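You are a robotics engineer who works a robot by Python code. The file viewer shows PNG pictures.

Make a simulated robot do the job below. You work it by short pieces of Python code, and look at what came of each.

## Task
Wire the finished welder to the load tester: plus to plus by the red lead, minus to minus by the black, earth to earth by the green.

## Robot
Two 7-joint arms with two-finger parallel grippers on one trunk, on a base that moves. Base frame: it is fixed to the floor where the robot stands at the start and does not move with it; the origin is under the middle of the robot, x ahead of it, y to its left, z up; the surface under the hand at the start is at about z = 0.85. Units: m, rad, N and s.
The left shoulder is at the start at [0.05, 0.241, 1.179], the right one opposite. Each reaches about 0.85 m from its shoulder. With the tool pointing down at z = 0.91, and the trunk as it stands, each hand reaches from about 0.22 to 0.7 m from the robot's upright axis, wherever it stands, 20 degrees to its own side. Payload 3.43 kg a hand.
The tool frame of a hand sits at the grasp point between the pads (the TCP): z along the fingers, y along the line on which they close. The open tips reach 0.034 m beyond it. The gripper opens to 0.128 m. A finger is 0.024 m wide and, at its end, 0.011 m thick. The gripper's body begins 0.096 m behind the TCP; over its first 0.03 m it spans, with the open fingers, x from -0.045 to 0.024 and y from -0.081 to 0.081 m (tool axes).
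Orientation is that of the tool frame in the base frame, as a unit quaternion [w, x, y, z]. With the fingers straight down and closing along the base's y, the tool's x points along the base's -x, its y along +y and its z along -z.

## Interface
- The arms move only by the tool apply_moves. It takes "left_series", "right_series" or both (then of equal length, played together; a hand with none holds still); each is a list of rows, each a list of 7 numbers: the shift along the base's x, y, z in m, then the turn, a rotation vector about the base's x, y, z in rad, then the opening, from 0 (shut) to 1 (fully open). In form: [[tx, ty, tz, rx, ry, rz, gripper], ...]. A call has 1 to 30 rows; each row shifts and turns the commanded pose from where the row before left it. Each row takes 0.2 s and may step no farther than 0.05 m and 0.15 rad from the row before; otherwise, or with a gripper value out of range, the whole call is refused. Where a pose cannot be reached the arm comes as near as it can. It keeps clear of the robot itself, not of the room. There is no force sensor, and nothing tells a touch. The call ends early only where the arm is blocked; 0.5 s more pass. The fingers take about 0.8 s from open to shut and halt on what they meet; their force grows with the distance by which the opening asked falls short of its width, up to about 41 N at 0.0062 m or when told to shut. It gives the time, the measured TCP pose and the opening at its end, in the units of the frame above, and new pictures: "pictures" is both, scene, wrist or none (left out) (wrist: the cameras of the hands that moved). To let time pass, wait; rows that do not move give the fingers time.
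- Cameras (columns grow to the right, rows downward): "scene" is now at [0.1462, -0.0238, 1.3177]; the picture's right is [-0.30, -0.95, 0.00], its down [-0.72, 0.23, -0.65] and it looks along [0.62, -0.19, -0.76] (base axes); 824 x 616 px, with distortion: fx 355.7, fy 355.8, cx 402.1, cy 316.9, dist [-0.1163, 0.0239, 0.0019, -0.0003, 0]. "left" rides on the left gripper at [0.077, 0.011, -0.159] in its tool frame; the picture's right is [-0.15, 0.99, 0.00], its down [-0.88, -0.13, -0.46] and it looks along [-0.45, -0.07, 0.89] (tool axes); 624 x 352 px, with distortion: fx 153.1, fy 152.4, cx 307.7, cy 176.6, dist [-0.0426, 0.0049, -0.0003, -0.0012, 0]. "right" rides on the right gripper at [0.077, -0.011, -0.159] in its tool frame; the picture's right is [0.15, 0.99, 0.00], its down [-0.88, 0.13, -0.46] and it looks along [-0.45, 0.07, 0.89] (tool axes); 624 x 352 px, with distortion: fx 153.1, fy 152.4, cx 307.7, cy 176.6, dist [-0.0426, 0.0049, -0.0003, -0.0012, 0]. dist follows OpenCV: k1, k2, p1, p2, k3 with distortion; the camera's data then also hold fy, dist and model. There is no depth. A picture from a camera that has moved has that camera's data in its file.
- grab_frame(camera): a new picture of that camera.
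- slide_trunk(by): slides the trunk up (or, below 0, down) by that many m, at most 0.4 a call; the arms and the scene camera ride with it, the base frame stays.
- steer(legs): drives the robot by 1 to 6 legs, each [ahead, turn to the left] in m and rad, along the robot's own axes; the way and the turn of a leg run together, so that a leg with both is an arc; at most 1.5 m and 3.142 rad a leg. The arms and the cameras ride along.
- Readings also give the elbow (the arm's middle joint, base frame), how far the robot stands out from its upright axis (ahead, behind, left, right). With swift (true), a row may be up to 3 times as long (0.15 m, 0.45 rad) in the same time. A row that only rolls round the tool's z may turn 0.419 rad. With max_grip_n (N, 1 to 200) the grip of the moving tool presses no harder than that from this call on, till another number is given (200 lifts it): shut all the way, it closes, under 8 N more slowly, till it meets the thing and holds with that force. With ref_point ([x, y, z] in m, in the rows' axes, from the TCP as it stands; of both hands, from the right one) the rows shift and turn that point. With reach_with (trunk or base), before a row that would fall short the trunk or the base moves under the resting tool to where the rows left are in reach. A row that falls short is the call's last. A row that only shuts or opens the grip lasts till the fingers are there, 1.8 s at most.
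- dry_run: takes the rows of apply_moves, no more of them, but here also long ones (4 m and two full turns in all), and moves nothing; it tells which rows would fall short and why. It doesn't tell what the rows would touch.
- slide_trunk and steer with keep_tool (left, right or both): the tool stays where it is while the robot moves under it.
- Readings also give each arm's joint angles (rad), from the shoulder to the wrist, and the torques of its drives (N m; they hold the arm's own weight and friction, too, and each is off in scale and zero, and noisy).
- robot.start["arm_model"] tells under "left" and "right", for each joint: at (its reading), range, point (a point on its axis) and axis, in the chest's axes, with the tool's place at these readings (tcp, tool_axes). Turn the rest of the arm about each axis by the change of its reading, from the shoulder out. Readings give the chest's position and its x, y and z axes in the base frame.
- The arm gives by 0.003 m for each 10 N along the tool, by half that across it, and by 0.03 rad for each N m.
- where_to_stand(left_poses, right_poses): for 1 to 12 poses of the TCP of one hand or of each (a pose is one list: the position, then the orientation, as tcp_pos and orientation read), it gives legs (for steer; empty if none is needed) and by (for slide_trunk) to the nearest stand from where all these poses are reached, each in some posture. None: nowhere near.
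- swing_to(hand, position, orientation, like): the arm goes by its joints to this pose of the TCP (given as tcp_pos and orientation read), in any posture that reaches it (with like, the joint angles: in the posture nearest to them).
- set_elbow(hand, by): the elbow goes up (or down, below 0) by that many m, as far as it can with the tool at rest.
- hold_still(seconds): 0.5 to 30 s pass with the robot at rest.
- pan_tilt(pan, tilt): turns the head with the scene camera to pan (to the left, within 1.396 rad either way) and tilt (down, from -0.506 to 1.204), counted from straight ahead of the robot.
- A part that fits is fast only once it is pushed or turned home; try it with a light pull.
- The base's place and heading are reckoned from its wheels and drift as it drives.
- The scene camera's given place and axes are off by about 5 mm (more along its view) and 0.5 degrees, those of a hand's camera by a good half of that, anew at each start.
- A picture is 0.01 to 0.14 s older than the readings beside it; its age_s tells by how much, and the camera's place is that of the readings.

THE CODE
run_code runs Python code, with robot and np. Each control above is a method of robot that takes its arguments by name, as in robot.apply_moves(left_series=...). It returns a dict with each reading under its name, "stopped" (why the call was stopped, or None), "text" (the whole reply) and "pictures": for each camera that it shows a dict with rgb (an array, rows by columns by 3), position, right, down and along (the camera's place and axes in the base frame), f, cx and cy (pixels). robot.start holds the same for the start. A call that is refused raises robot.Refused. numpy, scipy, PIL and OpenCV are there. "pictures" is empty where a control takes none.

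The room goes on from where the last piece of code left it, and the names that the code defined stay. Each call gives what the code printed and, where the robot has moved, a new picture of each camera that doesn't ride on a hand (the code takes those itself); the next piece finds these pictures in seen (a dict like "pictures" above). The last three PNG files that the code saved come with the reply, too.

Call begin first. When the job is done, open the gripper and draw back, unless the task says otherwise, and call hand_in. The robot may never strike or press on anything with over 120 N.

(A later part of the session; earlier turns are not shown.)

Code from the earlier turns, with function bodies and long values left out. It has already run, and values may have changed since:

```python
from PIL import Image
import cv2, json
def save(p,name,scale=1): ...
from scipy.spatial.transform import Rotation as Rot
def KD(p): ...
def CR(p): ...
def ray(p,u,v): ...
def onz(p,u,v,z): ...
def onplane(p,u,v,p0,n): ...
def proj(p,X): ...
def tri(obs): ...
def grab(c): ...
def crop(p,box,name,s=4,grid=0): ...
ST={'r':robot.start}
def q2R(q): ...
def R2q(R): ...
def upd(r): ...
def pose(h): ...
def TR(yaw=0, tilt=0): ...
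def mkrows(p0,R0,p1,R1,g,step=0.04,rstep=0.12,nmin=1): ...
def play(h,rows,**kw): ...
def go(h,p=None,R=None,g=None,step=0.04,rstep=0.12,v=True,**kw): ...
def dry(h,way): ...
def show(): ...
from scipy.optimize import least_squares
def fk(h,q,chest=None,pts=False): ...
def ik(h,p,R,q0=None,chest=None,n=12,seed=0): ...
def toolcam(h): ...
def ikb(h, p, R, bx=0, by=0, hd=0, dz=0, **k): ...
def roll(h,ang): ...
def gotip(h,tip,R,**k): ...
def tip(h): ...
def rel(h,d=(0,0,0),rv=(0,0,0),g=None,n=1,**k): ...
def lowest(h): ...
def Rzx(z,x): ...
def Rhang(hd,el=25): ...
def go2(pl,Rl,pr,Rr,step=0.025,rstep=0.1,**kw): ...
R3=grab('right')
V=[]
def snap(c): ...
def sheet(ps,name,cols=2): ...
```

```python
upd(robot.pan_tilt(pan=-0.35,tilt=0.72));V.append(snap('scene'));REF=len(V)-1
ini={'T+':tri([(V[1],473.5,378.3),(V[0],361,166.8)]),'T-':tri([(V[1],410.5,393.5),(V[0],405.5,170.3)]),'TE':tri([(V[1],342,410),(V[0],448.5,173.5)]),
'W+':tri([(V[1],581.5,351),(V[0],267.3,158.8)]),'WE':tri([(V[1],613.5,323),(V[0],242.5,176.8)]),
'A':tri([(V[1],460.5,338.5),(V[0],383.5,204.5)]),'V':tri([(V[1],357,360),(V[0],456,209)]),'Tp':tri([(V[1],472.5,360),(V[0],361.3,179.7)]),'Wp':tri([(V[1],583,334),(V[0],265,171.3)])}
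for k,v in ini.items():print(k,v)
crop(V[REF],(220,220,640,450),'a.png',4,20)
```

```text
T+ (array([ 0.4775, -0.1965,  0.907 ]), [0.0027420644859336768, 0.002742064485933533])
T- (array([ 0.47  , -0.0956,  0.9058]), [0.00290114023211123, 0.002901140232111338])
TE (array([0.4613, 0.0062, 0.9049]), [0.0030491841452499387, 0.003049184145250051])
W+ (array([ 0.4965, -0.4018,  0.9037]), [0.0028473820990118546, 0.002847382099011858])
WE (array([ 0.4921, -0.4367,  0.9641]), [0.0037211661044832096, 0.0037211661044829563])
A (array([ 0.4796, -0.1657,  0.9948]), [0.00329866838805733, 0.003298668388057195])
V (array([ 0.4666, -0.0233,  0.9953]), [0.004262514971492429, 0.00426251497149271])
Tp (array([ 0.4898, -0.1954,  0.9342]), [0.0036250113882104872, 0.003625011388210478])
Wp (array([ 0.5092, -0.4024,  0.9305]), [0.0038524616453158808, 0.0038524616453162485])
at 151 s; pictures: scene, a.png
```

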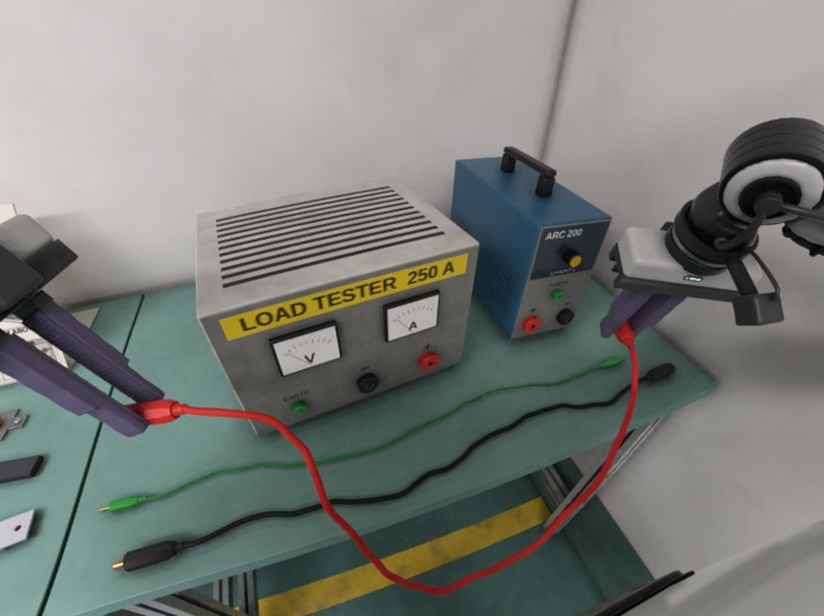

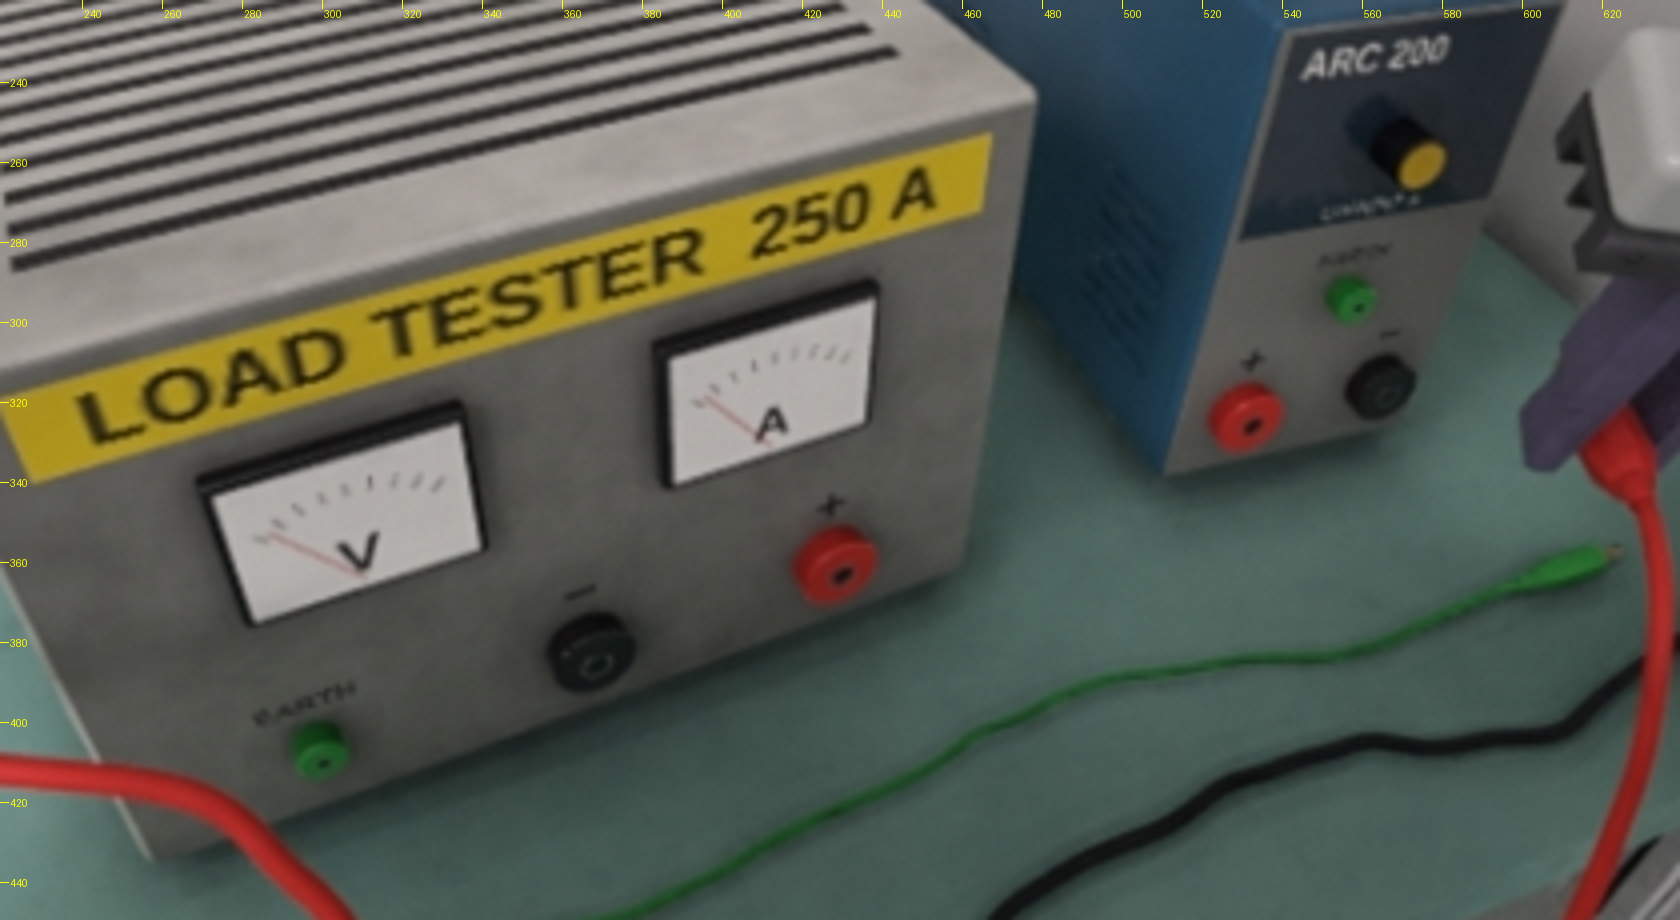

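```python
CAL={c:np.zeros(6) for c in ['scene','left','right']}
def cc(p,cal=None,ex=None):
    # corrected camera
    c=(CAL if cal is None else cal)[p['cam']];R=CR(p)
    U,_,Wt=np.linalg.svd(R);R=U@Wt
    if ex is not None: c=c+ex
    R2=R@Rot.from_rotvec(c[3:]).as_matrix()
    return dict(p,position=np.array(p['position'])+R@c[:3],right=R2[:,0],down=R2[:,1],along=R2[:,2])
def hv(deg): return np.array([np.cos(np.radians(deg)),np.sin(np.radians(deg)),0])
nT=hv(4.8);nW=hv(-3.7)
def rect(p,X,n,half,res=0.0005,up=(0,0,1),gray=False):
    up=np.array(up,float);e1=np.cross(n,up);e1/=np.linalg.norm(e1);e2=np.cross(n,e1)
    k=int(round(half/res));g=np.arange(-k,k+1)*res
    A,B=np.meshgrid(g,g);P=X+A[...,None]*e1+B[...,None]*e2
    uv=proj(p,P.reshape(-1,3)).reshape(A.shape+(2,)).astype(np.float32)
    im=cv2.remap(p['rgb'].astype(np.float32),uv[...,0],uv[...,1],cv2.INTER_CUBIC,borderMode=cv2.BORDER_CONSTANT)
    return im,e1,e2
def inview(p,X,n=None,m=8):
    c=(X-p['position'])@CR(p)
    if c[2]<0.05 or abs(c[0]/c[2])>2.3 or abs(c[1]/c[2])>1.5: return False
    u,v=proj(p,X)[0];H,W=p['rgb'].shape[:2]
    d=(X-p['position'])/np.linalg.norm(X-p['position'])
    return m<u<W-m and m<v<H-m and (n is None or d@n>0.3)
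def match(tpl,p,X,n,half,srch,res=0.0005,up=(0,0,1)):
    im,e1,e2=rect(p,X,n,half+srch,res,up)
    a=cv2.GaussianBlur(im,(0,0),1.0);b=cv2.GaussianBlur(tpl,(0,0),1.0)
    s=cv2.matchTemplate(a,b,cv2.TM_CCOEFF_NORMED);j,i=np.unravel_index(s.argmax(),s.shape)
    if i in(0,s.shape[1]-1) or j in(0,s.shape[0]-1): return None,0
    di=.5*(s[j,i-1]-s[j,i+1])/(s[j,i-1]-2*s[j,i]+s[j,i+1]);dj=.5*(s[j-1,i]-s[j+1,i])/(s[j-1,i]-2*s[j,i]+s[j+1,i])
    k=(s.shape[0]-1)/2
    Y=X+e1*(i+di-k)*res+e2*(j+dj-k)*res
    return proj(p,Y)[0],float(s[j,i])
pT=np.array([0.4898,-0.1954,0.934]);pW=np.array([0.5092,-0.4024,0.93])
FD={'T+':(429.7,363,pT,nT,.012,.009),'T-':(368,385,pT,nT,.012,.009),'TE':(300,410,pT,nT,.012,.007),
'W+':(532.3,325.7,pW,nW,.012,.009),'W-':(565.3,318,pW,nW,.012,.009),'WE':(558.7,295.7,pW,nW,.012,.007),
'A':(412,325,pT,nT,.008,.014),'V':(309,357.5,pT,nT,.008,.014),'Tp':(427,345.3,pT,nT,0,.009),'Wp':(532.5,309,pW,nW,0,.009),'Tm':(364.3,367.3,pT,nT,0,.009),'Wm':(566.7,302.7,pW,nW,0,.008),
'O':(263,318,pT,nT,0,.018),'D':(298,308,pT,nT,0,.018),'S':(348,294,pT,nT,0,.018),'R':(390,283,pT,nT,0,.018),'5':(421,274,pT,nT,0,.018),'A2':(448,267,pT,nT,0,.018),
'ARC':(553,235,pW,nW,0,.014),'200':(574,232,pW,nW,0,.014),'knob':(574.7,260.5,pW,nW,.025,.011),'earthT':(295.5,395,pT,nT,0,.012),
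'Ac':(386.5,308.5,pT,nT,.008,.008),'Ac2':(437.5,294.5,pT,nT,.008,.008),'Vc':(272.5,343,pT,nT,.008,.008),'Vc2':(334,325,pT,nT,.008,.008)}
PT={k:onplane(V[REF],u,v,p0-n*o,n) for k,(u,v,p0,n,o,h) in FD.items()}
def track(srch,thr=0.8):
    obs=[]
    for k,(u,v,p0,n,o,h) in FD.items():
        rp=cc(V[REF]);X=onplane(rp,u,v,PT[k],n);tpl=rect(rp,X,n,h)[0];obs.append((k,REF,np.array([u,v]),1))
        for i,p in enumerate(V):
            if i==REF:continue
            q=cc(p)
            if not inview(q,PT[k],n):continue
            uv,s=match(tpl,q,PT[k],n,h,srch)
            if s>thr:obs.append((k,i,uv,s))
    return obs
def BA(obs,free=('scene','left','right')):
    ks=[k for k in PT if sum(o[0]==k for o in obs)>=2];obs=[o for o in obs if o[0] in ks];cs=['scene','left','right'];nv=len(V)
    def un(x):
        return {c:x[6*i:6*i+6] for i,c in enumerate(cs)},x[18:18+6*nv].reshape(nv,6),dict(zip(ks,x[18+6*nv:].reshape(-1,3)))
    by={}
    for o in obs: by.setdefault(o[1],[]).append(o)
    def f(x,raw=False):
        cal,ex,P=un(x);r=[]
        for i,os in by.items():
            q=cc(V[i],cal,ex[i]);r.append(((proj(q,[P[o[0]] for o in os])-[o[2] for o in os])/0.25).ravel())
        r=np.concatenate(r)
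        if raw:return r.reshape(-1,2)*.25,[o for os in by.values() for o in os]
        pr=[cal['scene']/[.004,.004,.007,.007,.007,.007]]+[cal[c]/[.003,.003,.004,.005,.005,.005] for c in cs[1:]]
        return np.r_[r,np.concatenate(pr),(ex/[.0004,.0004,.0004,.0012,.0012,.0012]).ravel()]
    x0=np.r_[np.concatenate([CAL[c] for c in cs]),np.zeros(6*nv),np.concatenate([PT[k] for k in ks])]
    s=least_squares(f,x0,loss='soft_l1',f_scale=2,x_scale=0.001,max_nfev=15)
    cal,ex,P=un(s.x);CAL.update(cal);PT.update(P)
    r,os=f(s.x,True);print('n',len(os),'rms',np.sqrt((r**2).mean()),'med',np.median(abs(r)));return r,os,ex
import time;t=time.time()
obs=track(0.010,0.85);print(len(obs),[sum(o[1]==i for o in obs) for i in range(len(V))])
r,os_,ex=BA(obs);print(CAL,time.time()-t)
```

```text
201 [15, 23, 15, 8, 9, 8, 10, 11, 11, 20, 22, 23, 0, 0, 0, 0, 26]
n 201 rms 0.08457014628119632 med 0.03800583634368593
{'scene': array([-0.0005,  0.0009,  0.0042,  0.0002,  0.0013, -0.0016]), 'left': array([ 0., -0., -0., -0., -0.,  0.]), 'right': array([ 0.0008,  0.005 , -0.0031, -0.0001, -0.0049,  0.0034])} 10.410969018936157
at 151 s; pictures: none, as the robot has not moved
```

```python
obs=track(0.003,0.8);r,os_,ex=BA(obs);print(CAL)
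print(np.abs(ex).max(0))
for k in PT:print(k,PT[k],sum(o[0]==k for o in obs))
def fitplane(ks):
    P=np.array([PT[k] for k in ks]);a=np.polyfit(P[:,1],P[:,0],1);return np.degrees(np.arctan(-a[0])),np.polyval(a,P[:,1])-P[:,0]
print(fitplane(['O','D','S','R','5','A2','Tp','Tm','earthT']),fitplane(['ARC','200','Wp','Wm']),fitplane(['W+','W-']))
tiles=[]
for k in ['T+','T-','TE','W+','W-','WE']:
    ims=[rect(cc(V[o[1]],ex=ex[o[1]]),PT[k],FD[k][3],0.02,0.0002)[0] for o in obs if o[0]==k]
    m=np.mean(ims,0);m=np.clip(m*(220/m.max()),0,255).astype(np.uint8).copy()
    cv2.drawMarker(m,(100,100),(255,255,0),cv2.MARKER_CROSS,6);tiles.append(m)
Image.fromarray(np.vstack([np.hstack(tiles[:3]),np.hstack(tiles[3:])])).resize((1206,804)).save('a.png')
```

```text
n 198 rms 0.076689255908842 med 0.03967192651398932
{'scene': array([ 0.0003,  0.0053,  0.0069, -0.0023,  0.0007, -0.0019]), 'left': array([ 0.,  0., -0.,  0., -0.,  0.]), 'right': array([ 0.0021,  0.0005, -0.0023,  0.0011, -0.0037,  0.0044])}
[0.0005 0.0006 0.0013 0.0012 0.0012 0.0011]
T+ [ 0.4733 -0.1942  0.9093] 9
T- [ 0.4644 -0.0945  0.9104] 7
TE [0.4556 0.0044 0.9088] 7
W+ [ 0.4933 -0.3978  0.9044] 8
W- [ 0.4889 -0.4675  0.9049] 2
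WE [ 0.4841 -0.4249  0.9703] 3
A [ 0.4744 -0.1637  0.9964] 9
V [ 0.4618 -0.0247  0.9974] 9
Tp [ 0.4856 -0.1934  0.936 ] 10
Wp [ 0.5055 -0.3989  0.932 ] 9
Tm [ 0.4768 -0.0942  0.9355] 12
Wm [ 0.5015 -0.4716  0.9298] 5
O [0.4663 0.0122 1.0689] 9
D [ 0.47   -0.0261  1.0689] 8
S [ 0.4752 -0.0839  1.069 ] 6
R [ 0.4798 -0.1362  1.0683] 8
5 [ 0.4836 -0.1776  1.0691] 6
A2 [ 0.4869 -0.216   1.0688] 5
ARC [ 0.5049 -0.3947  1.0751] 6
200 [ 0.5024 -0.4323  1.0754] 7
knob [ 0.4839 -0.4327  1.0366] 4
earthT [0.4675 0.005  0.9277] 11
Ac [ 0.472  -0.1284  1.0368] 9
Ac2 [ 0.4777 -0.1996  1.0357] 10
Vc [0.4593 0.0102 1.0367] 10
Vc2 [ 0.4652 -0.0614  1.0365] 9
(np.float64(5.144647379145624), array([ 0.0004,  0.0001,  0.0001,  0.0002,  0.0002,  0.0003, -0.0004, -0.0005, -0.0002])) (np.float64(-2.9562411538807982), array([ 0.0002,  0.0008, -0.0007, -0.0003])) (np.float64(-3.568237617266699), array([0., 0.]))
at 151 s; pictures: a.png
```

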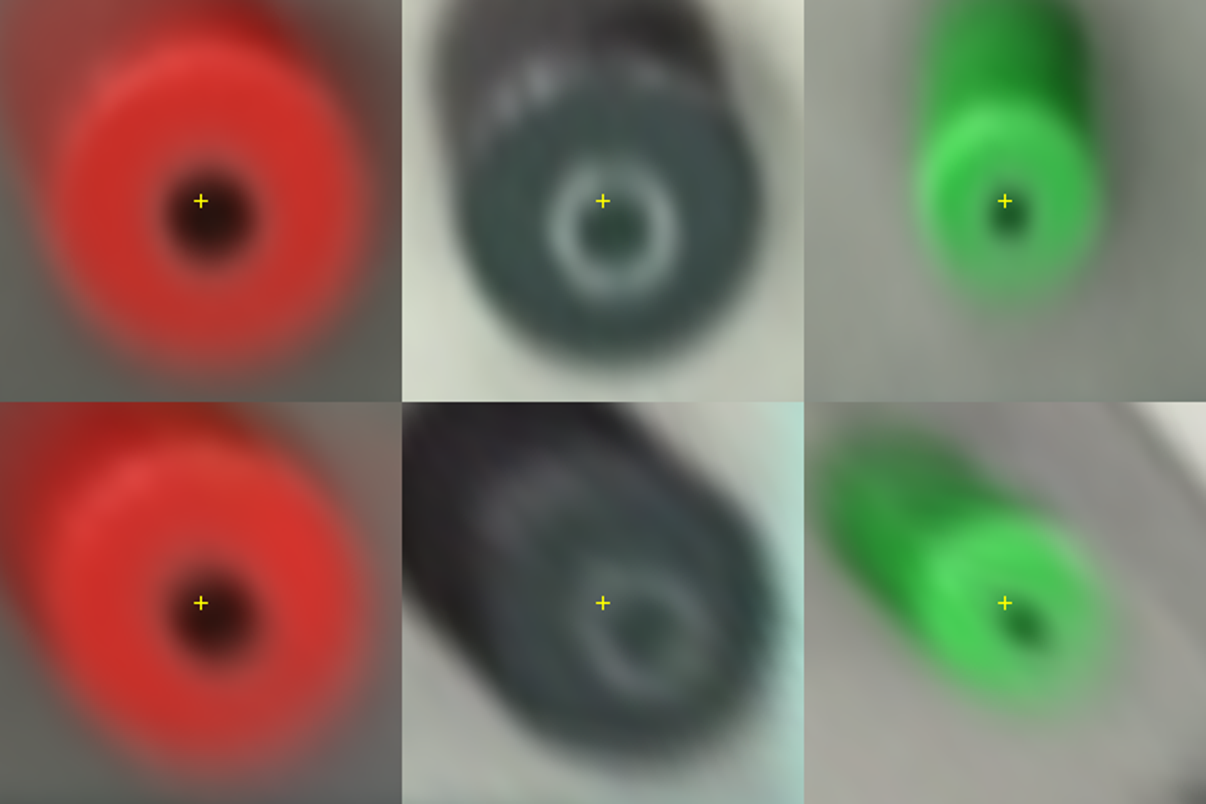

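```python
off={'T+':(9,15),'T-':(11,27),'TE':(4,15),'W+':(12,16),'W-':(38,28),'WE':(17,21)}
for k,(a,b) in off.items():
    n=FD[k][3];_,e1,e2=rect(cc(V[REF]),PT[k],n,0.002)
    X=PT[k]+e1*a*0.0001+e2*b*0.0001
    u,v=proj(cc(V[REF],ex=ex[REF]),X)[0];FD[k]=(u,v)+FD[k][2:];PT[k]=X
PT['WE']=onplane(cc(V[REF]),*FD['WE'][:2],PT['W+'],nW)
nT=hv(5.1);nW=hv(-3.3)
for it in range(3):
    obs=track(0.004,0.75);r,os_,ex=BA(obs);print(CAL['scene'],CAL['right'])
for k in ['T+','T-','TE','W+','W-','WE','knob']:print(k,PT[k],[(o[1],round(o[3],2)) for o in obs if o[0]==k])
print(fitplane(['O','D','S','R','5','A2','Tp','Tm','earthT']),fitplane(['ARC','200','Wp','Wm']),fitplane(['W+','W-']))
```

```text
n 216 rms 0.08514404189770793 med 0.041088509128343276
[-0.0001  0.0055  0.0067 -0.0015  0.0011 -0.0015] [ 0.0025  0.0008 -0.0024  0.0011 -0.0035  0.0044]
n 215 rms 0.08580652348745349 med 0.04048493585608526
[-0.0001  0.0054  0.0067 -0.0015  0.0011 -0.0015] [ 0.0025  0.001  -0.0024  0.0012 -0.0036  0.0044]
n 215 rms 0.08582679306622755 med 0.04069940192260901
[-0.0001  0.0054  0.0067 -0.0015  0.0011 -0.0015] [ 0.0025  0.001  -0.0024  0.0012 -0.0036  0.0044]
T+ [ 0.4732 -0.1948  0.9082] [(16, 1), (0, 0.96), (1, 0.99), (2, 0.93), (3, 0.96), (4, 0.97), (9, 0.99), (10, 0.99), (11, 0.99)]
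T- [ 0.4643 -0.0954  0.9085] [(16, 1), (0, 0.79), (1, 0.92), (4, 0.77), (5, 0.88), (6, 0.88), (7, 0.77), (9, 0.92), (10, 0.89), (11, 0.9)]
TE [0.456  0.0042 0.9072] [(16, 1), (1, 0.96), (5, 0.77), (6, 0.95), (7, 0.97), (9, 0.98), (10, 0.97), (11, 0.98)]
W+ [ 0.4932 -0.3987  0.903 ] [(16, 1), (0, 0.98), (1, 0.93), (5, 0.98), (6, 0.9), (7, 0.99), (8, 0.98), (10, 0.98), (11, 0.99)]
W- [ 0.4882 -0.4709  0.9029] [(16, 1), (4, 0.82), (5, 0.78), (7, 0.87)]
WE [ 0.4904 -0.4345  0.9614] [(16, 1), (0, 0.89), (1, 0.96), (7, 0.96), (8, 0.85)]
knob [ 0.4835 -0.4321  1.0371] [(16, 1), (5, 0.96), (7, 1.0), (8, 0.97), (11, 0.99)]
(np.float64(5.107701655130899), array([ 0.0004,  0.0001,  0.0001,  0.0001,  0.0001,  0.0005, -0.0005, -0.0006, -0.0002])) (np.float64(-3.264266598249772), array([ 0.0003,  0.0007, -0.0007, -0.0003])) (np.float64(-3.9096799444900396), array([0., 0.]))
at 151 s; pictures: none, as the robot has not moved
```

```python
go('left',[0.39,0.22,1.10],TR(-90,15),step=0.025)
Rs=Rot.from_euler('y',20,degrees=True).as_matrix()@TR(-100,25)
Rs=Rot.from_euler('y',25,degrees=True).as_matrix()@TR(-100,25)
print(dry('right',[([0.36,-0.25,1.08],TR(-70,25)),([0.33,-0.13,1.13],Rs)]))
go('right',[0.36,-0.25,1.08],TR(-70,25),step=0.025)
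go('right',[0.33,-0.13,1.13],Rs,step=0.025)
upd(robot.hold_still(seconds=0.5))
def intool(p,h):
    q=cc(p);t,R=pose(h)
    return dict(q,position=R.T@(q['position']-t),right=R.T@q['right'],down=R.T@q['down'],along=R.T@q['along'])
P1=intool(snap('scene'),'right');PR=intool(snap('right'),'right')
u,v=proj(P1,[0,0,0.018])[0];u=int(u);v=int(v);crop(P1,(u-80,v-60,u+80,v+60),'a.png',8,10)
print(P1['position'])
```

```text
left at [0.3903 0.2198 1.0975] err [ 0.0003 -0.0002 -0.0025] rot err [-0.1143  0.1184 -0.3425] open 0.0192
every row is in reach
right at [ 0.3583 -0.2494  1.0764] err [-0.0017  0.0006 -0.0036] rot err [-0.3179  0.2106 -0.3789] open 0.0206
right at [ 0.3307 -0.1308  1.1299] err [ 0.0007 -0.0008 -0.0001] rot err [-0.0169 -0.1228  0.0741] open 0.0206
[ 0.0112 -0.256  -0.1144]
at 157 s; pictures: scene, a.png
```

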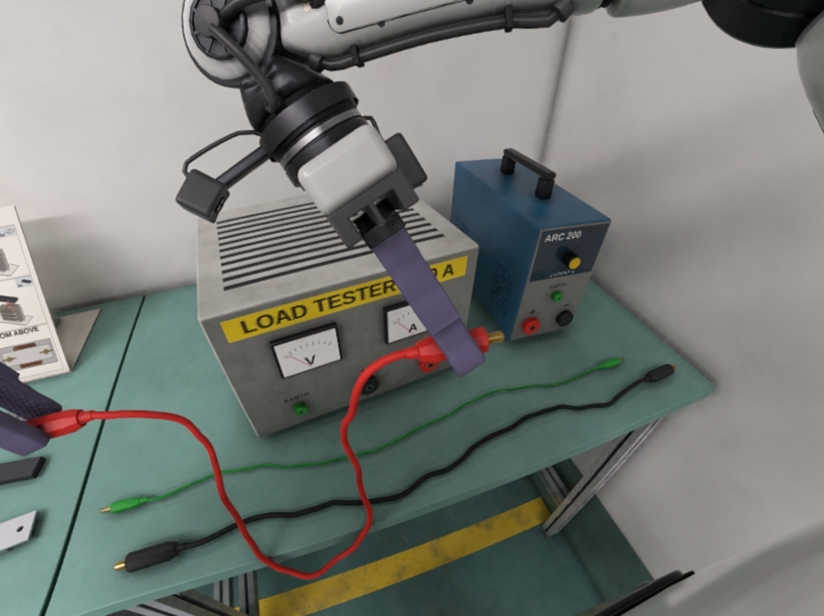

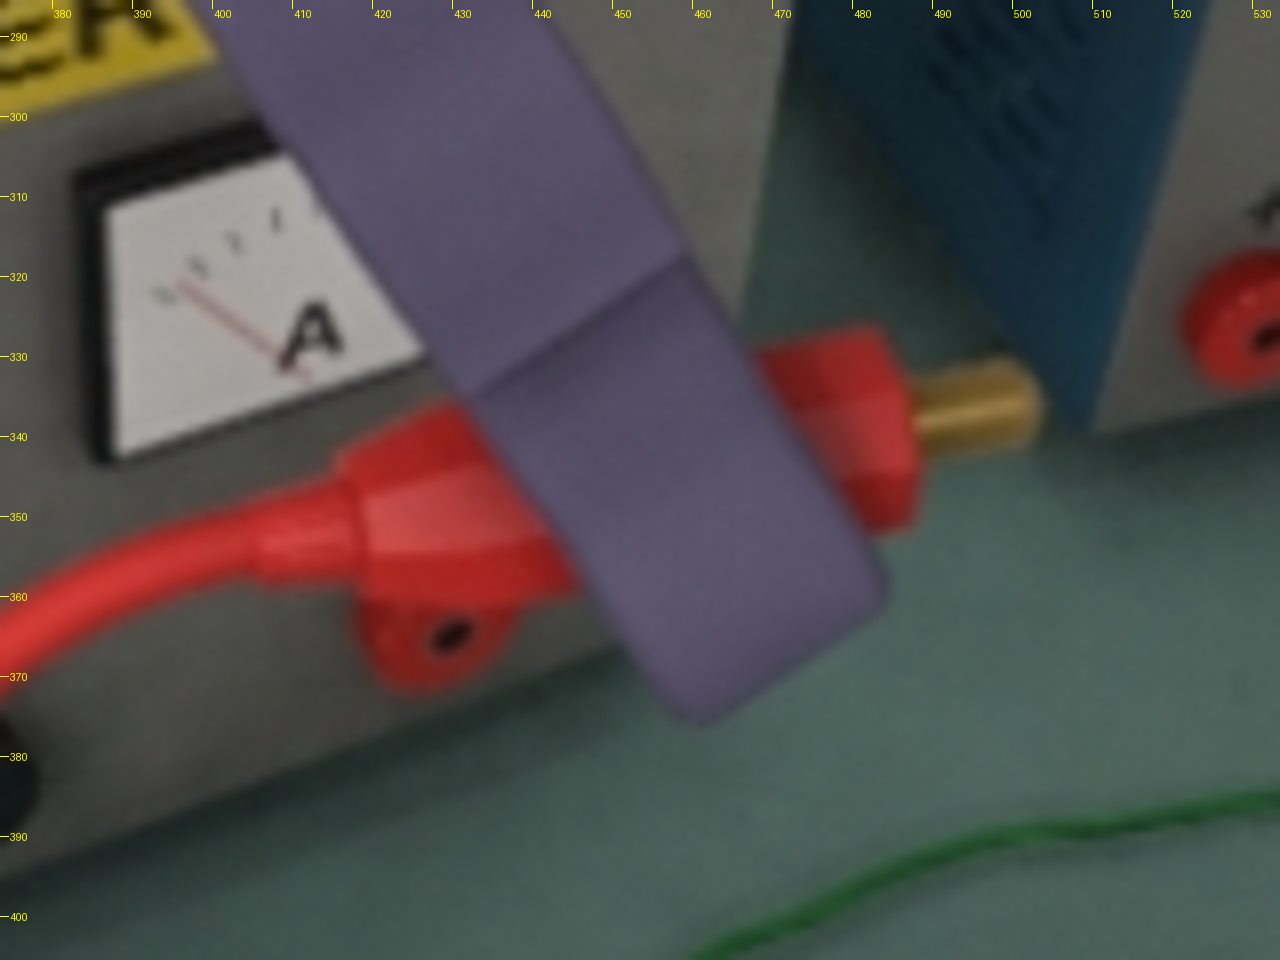

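```python
ey=[0,1,0];O=[0,0,0]
tp=onplane(P1,503.6,335.8,O,ey);nk=onplane(P1,405.5,353.3,O,ey);pb=onplane(P1,487.5,338.7,O,ey)
ax=(tp-nk)/np.linalg.norm(tp-nk);print(tp,nk,pb,np.linalg.norm(tp-nk),np.linalg.norm(tp-pb),np.degrees(np.arctan2(ax[2],-ax[0])))
print('pin dia',np.linalg.norm(onplane(P1,496,330.7,O,ey)-onplane(P1,497.5,341.7,O,ey)))
print('finger corners',onplane(P1,459.5,377.5,[0,-.0213,0],ey),onplane(P1,485.5,360,[0,-.0213,0],ey))
from PIL import ImageDraw
BIG=[(0.0,0.001),(0.0012,0.003),(0.004,0.0045),(0.0145,0.0045),(0.0145,0.010),(0.017,0.011),(0.060,0.011),(0.072,0.007),(0.072,0.0055),(0.083,0.004)]
def outline(p,tp,ax,prof):
    d=tp-p['position'];s=np.cross(ax,d);s/=np.linalg.norm(s)
    A=[tp-ax*a+s*r for a,r in prof];B=[tp-ax*a-s*r for a,r in prof]
    return proj(p,np.array(A+B[::-1]+A[:1]))
def circ(p,c,n,r):
    e1=np.cross(n,[0,0.01,1]);e1/=np.linalg.norm(e1);e2=np.cross(n,e1);t=np.linspace(0,2*np.pi,33)[:,None]
    return proj(p,c+r*(np.cos(t)*e1+np.sin(t)*e2))
def over(p,cen,half,s,lines,gain=1.0):
    u,v=int(cen[0]),int(cen[1]);box=(u-half,v-half,u+half,v+half)
    rgb=np.clip(p['rgb']*gain,0,255).astype(np.uint8)
    im=Image.fromarray(rgb).crop(box).resize((2*half*s,2*half*s),Image.BICUBIC);d=ImageDraw.Draw(im)
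    for L,col in lines:
        d.line([((x-box[0]+.5)*s,(y-box[1]+.5)*s) for x,y in L],fill=col)
    for x in range((box[0]//10+1)*10,box[2],10):
        X=(x-box[0]+.5)*s; d.line([(X,0),(X,8)],fill=(255,255,0)); d.text((X+2,8),str(x),fill=(255,255,0))
    for y in range((box[1]//10+1)*10,box[3],10):
        Y=(y-box[1]+.5)*s; d.line([(0,Y),(8,Y)],fill=(255,255,0)); d.text((10,Y-5),str(y),fill=(255,255,0))
    return im
def side(ims,name):
    W=sum(i.width for i in ims);H=max(i.height for i in ims);o=Image.new('RGB',(W,H));x=0
    for i in ims:o.paste(i,(x,0));x+=i.width
    o.save(name)
cy=(0,255,255)
side([over(P1,proj(P1,tp-ax*.04)[0],60,6,[(outline(P1,tp,ax,BIG),cy)]),over(PR,proj(PR,tp-ax*.04)[0],30,12,[(outline(PR,tp,ax,BIG),cy),(circ(PR,tp-ax*.0145,ax,.0105),cy)],1.4)],'a.png')
```

```text
[-0.0387  0.      0.0349] [ 0.035   0.     -0.0011] [-0.0261  0.      0.0288] 0.08201093646918566 0.01401321491491454 26.063522276648783
pin dia 0.009871990476400192
finger corners [ 0.0104 -0.0213  0.0311] [-0.0134 -0.0213  0.0311]
at 157 s; pictures: a.png
```

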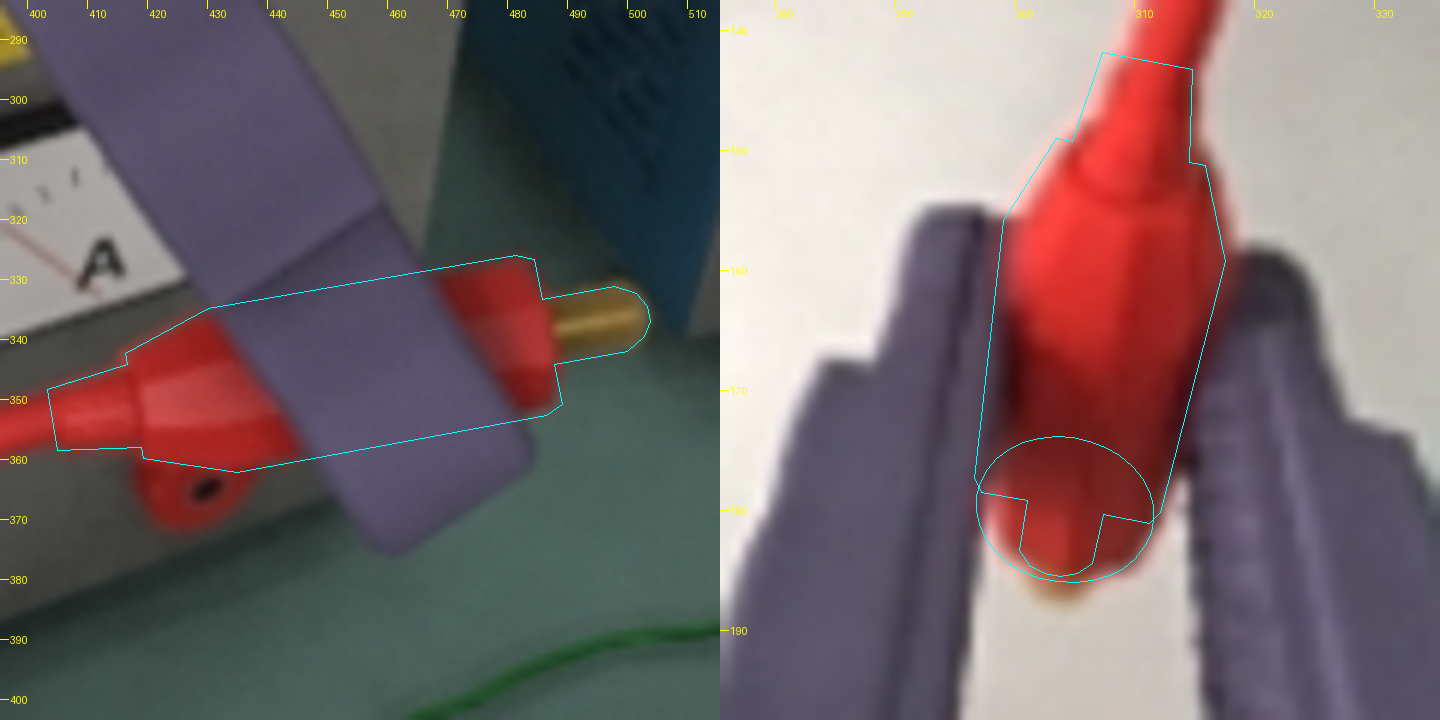

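```python
PL={'right':dict(tp=tp,ax=ax,prof=BIG)}
def insR(h,n):
    a=PL[h]['ax'];tilt=np.degrees(np.arctan2(a[2],-a[0]));return TR(np.degrees(np.arctan2(n[1],n[0])),tilt)
def pin(h):
    p,R=pose(h);return p+R@PL[h]['tp'],R@PL[h]['ax']
def gopin(h,X,R,**k): return go(h,np.array(X)-R@PL[h]['tp'],R,**k)
def check(h,k,name='a.png',extra=None,gain=1.4,hs=36,hh=24):
    n=FD[k][3];X,a=pin(h);ims=[];r=0.0045 if k[1]!='E' else 0.002;out={}
    for c in ['scene',h]+(extra or []):
        q=cc(snap(c));half=hs if c=='scene' else hh;out[c]=q
        ims.append(over(q,proj(q,PT[k]-n*0.012)[0],half,720//(2*half),[(outline(q,X,a,PL[h]['prof']),cy),(circ(q,PT[k],n,r),(255,255,0))],gain))
    side(ims,name)
    e1=np.cross([0,0,1],n);d=X-PT[k]
    print('pin rel. socket: along %.4f left %.4f up %.4f'%(d@n,d@e1,d[2]),'axis',a)
    return out
go2([0.38,0.15,1.08],TR(-90,15),[0.37,-0.3,1.05],TR(-50,22))
Ri=insR('right',nW)
gopin('right',PT['W+']-nW*0.06+[0,0,0.04],Ri,step=0.025)
gopin('right',PT['W+']-nW*0.03,Ri,step=0.015)
gopin('right',PT['W+']-nW*0.012,Ri,step=0.01)
upd(robot.pan_tilt(pan=-0.6,tilt=0.7))
Q=check('right','W+')
```

```text
L [0.3805 0.1488 1.0793] 0.0192 R [ 0.3713 -0.2995  1.0511] 0.0206
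right at [ 0.3811 -0.3928  0.9563] err [-0.0021 -0.0005 -0.0011] rot err [ 0.1872 -0.4295  0.405 ] open 0.0206
right at [ 0.4145 -0.3945  0.9176] err [ 0.0013 -0.0004  0.0002] rot err [-0.445   0.2848 -0.3351] open 0.0206
right at [ 0.4309 -0.3944  0.9198] err [-0.0003  0.0007  0.0024] rot err [0.0891 0.0459 0.3794] open 0.0206
pin rel. socket: along -0.0122 left 0.0007 up 0.0029 axis [ 0.9986 -0.0529  0.003 ]
at 164 s; pictures: scene, a.png
```

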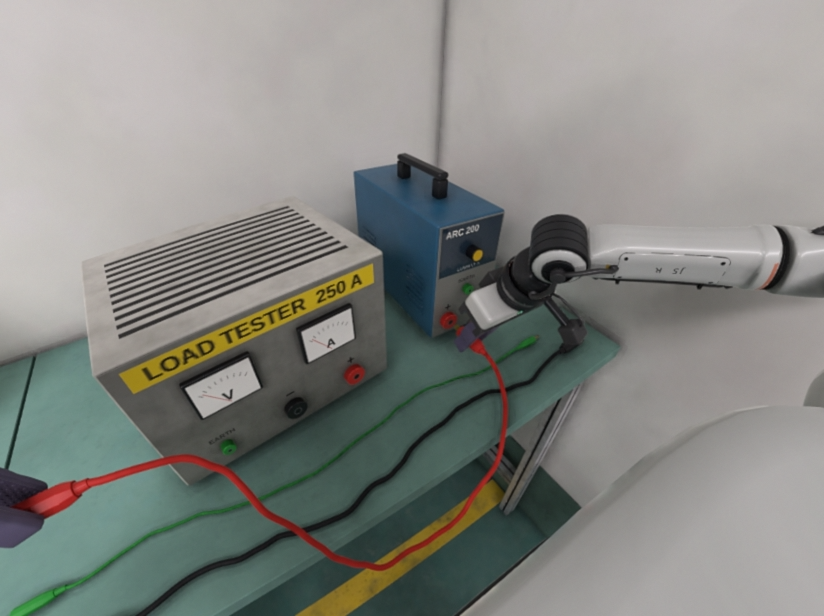

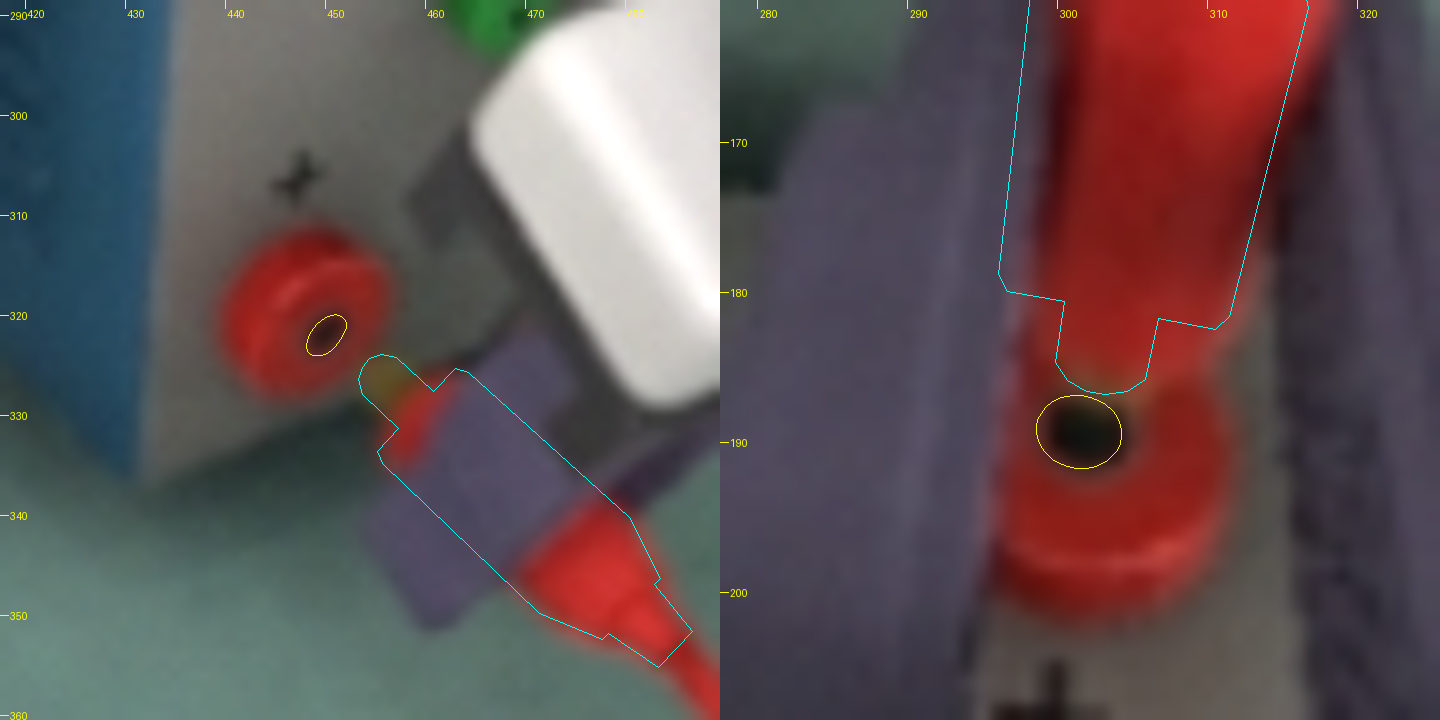

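```python
def relsock(h,k):
    n=FD[k][3];X,a=pin(h);d=X-PT[k];return np.array([d@n,d@np.cross([0,0,1],n),d[2]])
def sockv(k,v):
    n=FD[k][3];return v[0]*n+v[1]*np.cross([0,0,1],n)+np.array([0,0,v[2]])
def align(h,k,along,bias=(0,0),tol=0.0006,it=6):
    R=insR(h,FD[k][3])
    for i in range(it):
        e=np.array([along,*bias])-relsock(h,k)
        rv=Rot.from_matrix(R@pose(h)[1].T).as_rotvec()
        if np.abs(e[1:]).max()<tol and abs(e[0])<0.0015 and np.linalg.norm(rv)<0.012:break
        if np.linalg.norm(rv)<0.008: rv=rv*0
        d=sockv(k,e)-np.cross(rv,pose(h)[1]@PL[h]['tp'])
        rel(h,d*(1 if i==0 else 0.7),rv,n=max(1,int(np.linalg.norm(d)/0.008)))
    print('aligned',i,relsock(h,k)*1000)
def jac(h):
    q=np.array(ST['r'][h+'_joint angles']);p0,R0=fk(h,q);J=np.zeros((6,7))
    for i in range(7):
        d=q.copy();d[i]+=1e-4;p,R=fk(h,d);J[:3,i]=(p-p0)/1e-4;J[3:,i]=Rot.from_matrix(R@R0.T).as_rotvec()/1e-4
    return J
def force(h,t0):
    dt=np.array(ST['r'][h+'_joint torques'])-t0
    return np.linalg.lstsq(jac(h)[:3].T,dt,rcond=None)[0]
def push(h,k,steps,fmax=30):
    n=FD[k][3];t0=np.array(ST['r'][h+'_joint torques']);a0=relsock(h,k)[0];tot=0
    for s in steps:
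        rel(h,n*s);tot+=s;e=relsock(h,k);F=force(h,t0)
        print('cmd %.1f'%((a0+tot)*1000),'is',np.round(e*1000,1),'F',np.round(F,1),'open',ST['r'][h+'_opening'],'ax',np.round(pin(h)[1],3))
        if abs(F@n)>fmax: print('force stop');break
align('right','W+',-0.005)
push('right','W+',[0.003]*7)
Q=check('right','W+')
```

```text
aligned 2 [-3.7235  0.586  -0.3501]
cmd -0.7 is [-1.7  0.  -0.5] F [ 1.2  0.2 -0.7] open 0.0206 ax [ 0.998 -0.063  0.006]
cmd 2.3 is [ 1.1 -1.  -1.1] F [ 2.   0.5 -1.4] open 0.0206 ax [ 0.998 -0.063  0.006]
cmd 5.3 is [ 5.  -0.7 -1.6] F [ 1.9 -0.  -0.6] open 0.0206 ax [ 0.998 -0.065  0.004]
cmd 8.3 is [ 6.  -0.7 -1.4] F [ 3.4 -1.  -0.3] open 0.0206 ax [ 0.998 -0.064  0.004]
cmd 11.3 is [ 9.3  0.2 -0.3] F [ 6.1 -0.9 -1.2] open 0.0206 ax [ 0.998 -0.064  0.004]
cmd 14.3 is [11.6 -0.1 -0.8] F [ 4.3 -1.1  0.4] open 0.0206 ax [ 0.998 -0.064  0.004]
cmd 17.3 is [12.5 -0.6  0.4] F [ 8.1 -1.5 -1.1] open 0.0206 ax [ 0.998 -0.061  0.001]
pin rel. socket: along 0.0125 left -0.0006 up 0.0004 axis [ 0.9981 -0.061   0.0013]
at 169 s; pictures: scene, a.png
```

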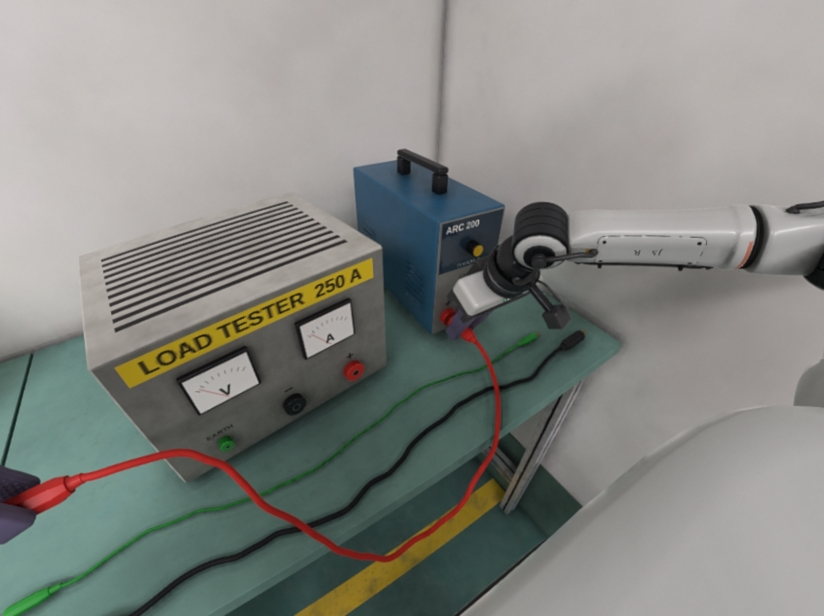

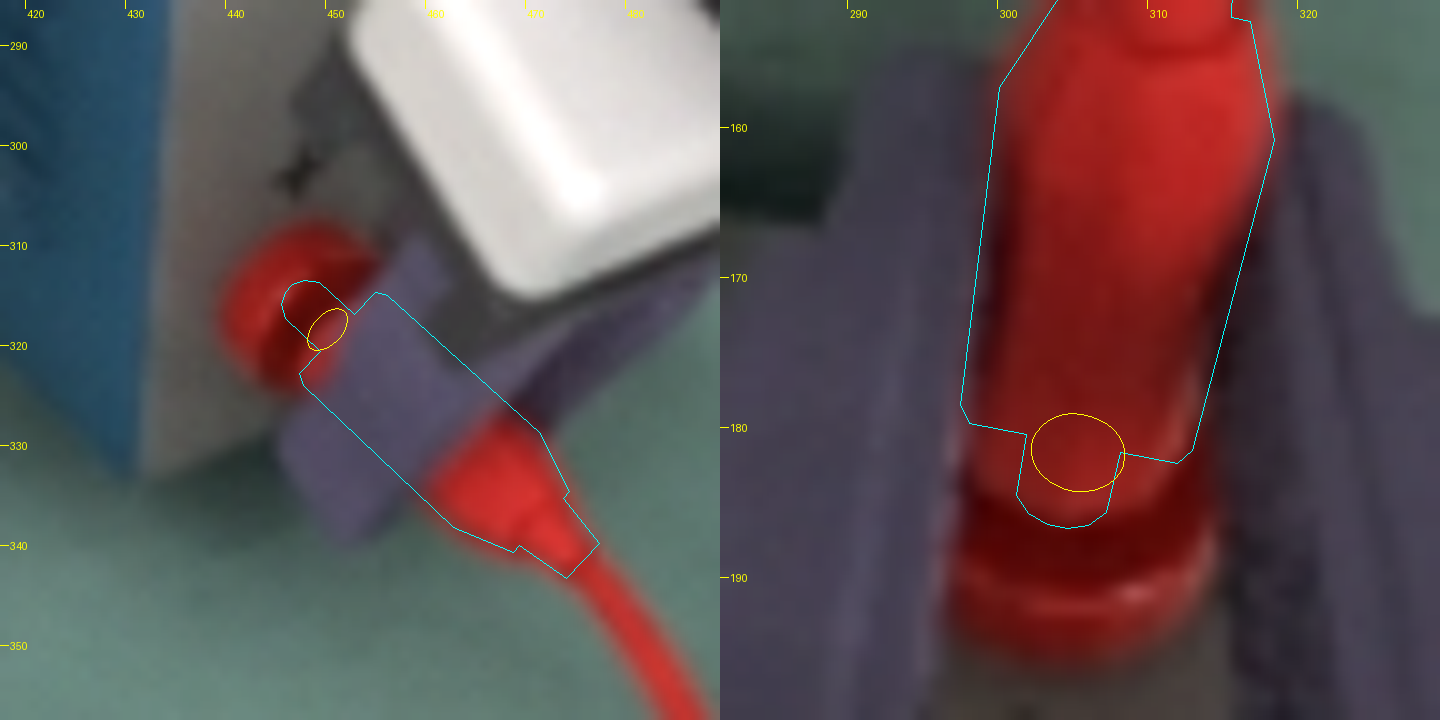

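```python
push('right','W+',[0.002]*5,fmax=14)
Q=check('right','W+')
```

```text
cmd 14.5 is [13.  -0.6  0.3] F [ 2.1  0.7 -0.2] open 0.0206 ax [ 0.998 -0.063 -0.001]
cmd 16.5 is [13.7 -0.4 -1.2] F [4.7 0.7 0.4] open 0.0206 ax [ 0.998 -0.067 -0.007]
cmd 18.5 is [15.5 -1.4 -0.2] F [7.8 1.5 0. ] open 0.0206 ax [ 0.998 -0.067 -0.009]
cmd 20.5 is [18.2 -1.  -1.5] F [ 6.4  2.4 -0.2] open 0.0206 ax [ 0.998 -0.067 -0.007]
cmd 22.5 is [18.4 -0.8 -1.4] F [ 9.9  1.9 -0.5] open 0.0206 ax [ 0.998 -0.067 -0.007]
pin rel. socket: along 0.0184 left -0.0008 up -0.0014 axis [ 0.9977 -0.0673 -0.0069]
at 171 s; pictures: scene, a.png
```

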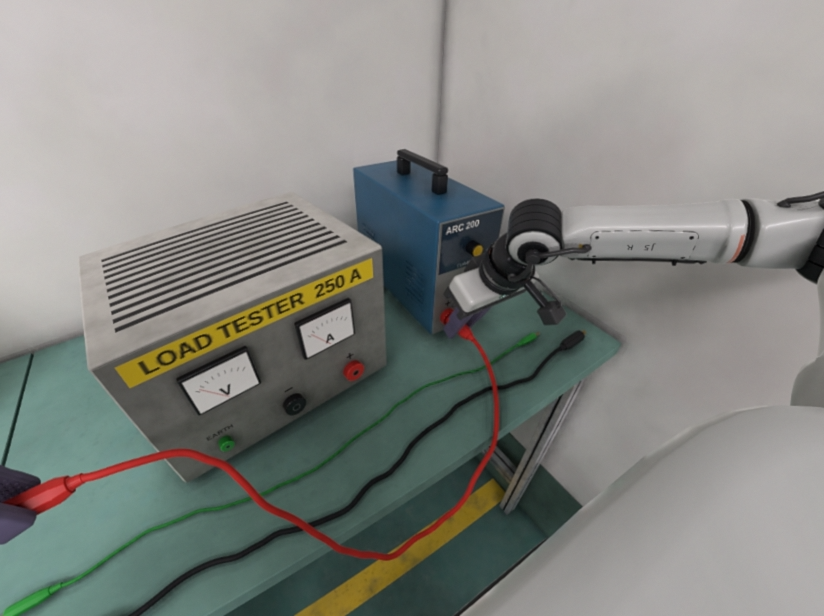

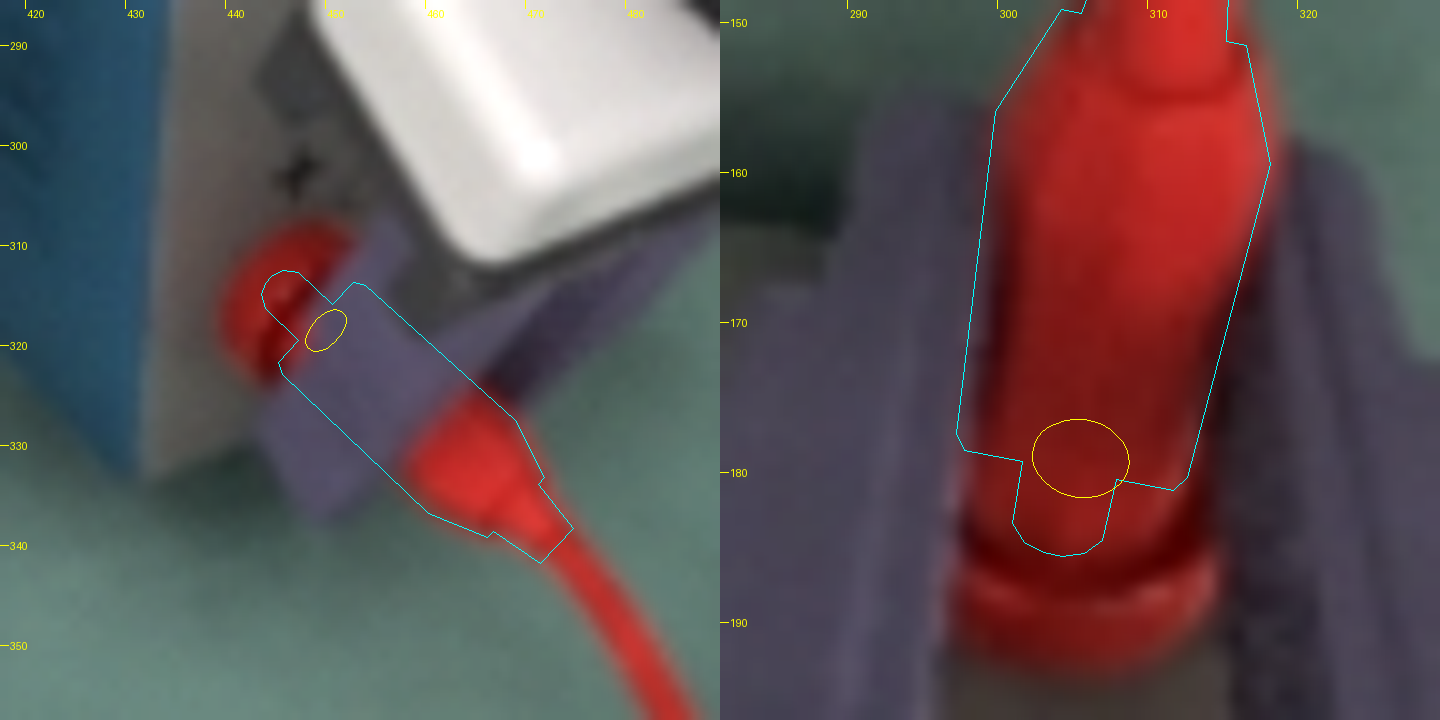

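```python
push('right','W+',[0.002]*2,fmax=14)
print('pull')
push('right','W+',[-0.003]*5,fmax=30)
Q=check('right','W+')
```

```text
cmd 20.4 is [18.4 -0.8 -1.3] F [-0.1  0.1  1.4] open 0.0206 ax [ 0.998 -0.067 -0.007]
cmd 22.4 is [18.5 -0.9 -1.5] F [ 5.1 -0.6  0.8] open 0.0206 ax [ 0.998 -0.07  -0.011]
pull
cmd 15.5 is [18.4 -1.  -1.4] F [-5.   0.9 -0.8] open 0.0206 ax [ 0.998 -0.07  -0.009]
cmd 12.5 is [18.4 -1.  -1.4] F [-13.   -0.4   2.6] open 0.0206 ax [ 0.998 -0.07  -0.006]
cmd 9.5 is [18.5 -0.9 -1.4] F [-19.2   0.9   3.7] open 0.0206 ax [ 0.998 -0.07  -0.002]
cmd 6.5 is [18.5 -0.7 -1.1] F [-27.9   0.5   6.4] open 0.0206 ax [ 0.998 -0.065  0.004]
cmd 3.5 is [18.3 -0.7 -1.2] F [-30.3   1.2   6. ] open 0.0206 ax [ 0.998 -0.065  0.008]
force stop
pin rel. socket: along 0.0183 left -0.0007 up -0.0012 axis [ 0.9979 -0.0649  0.0076]
at 174 s; pictures: scene, a.png
```

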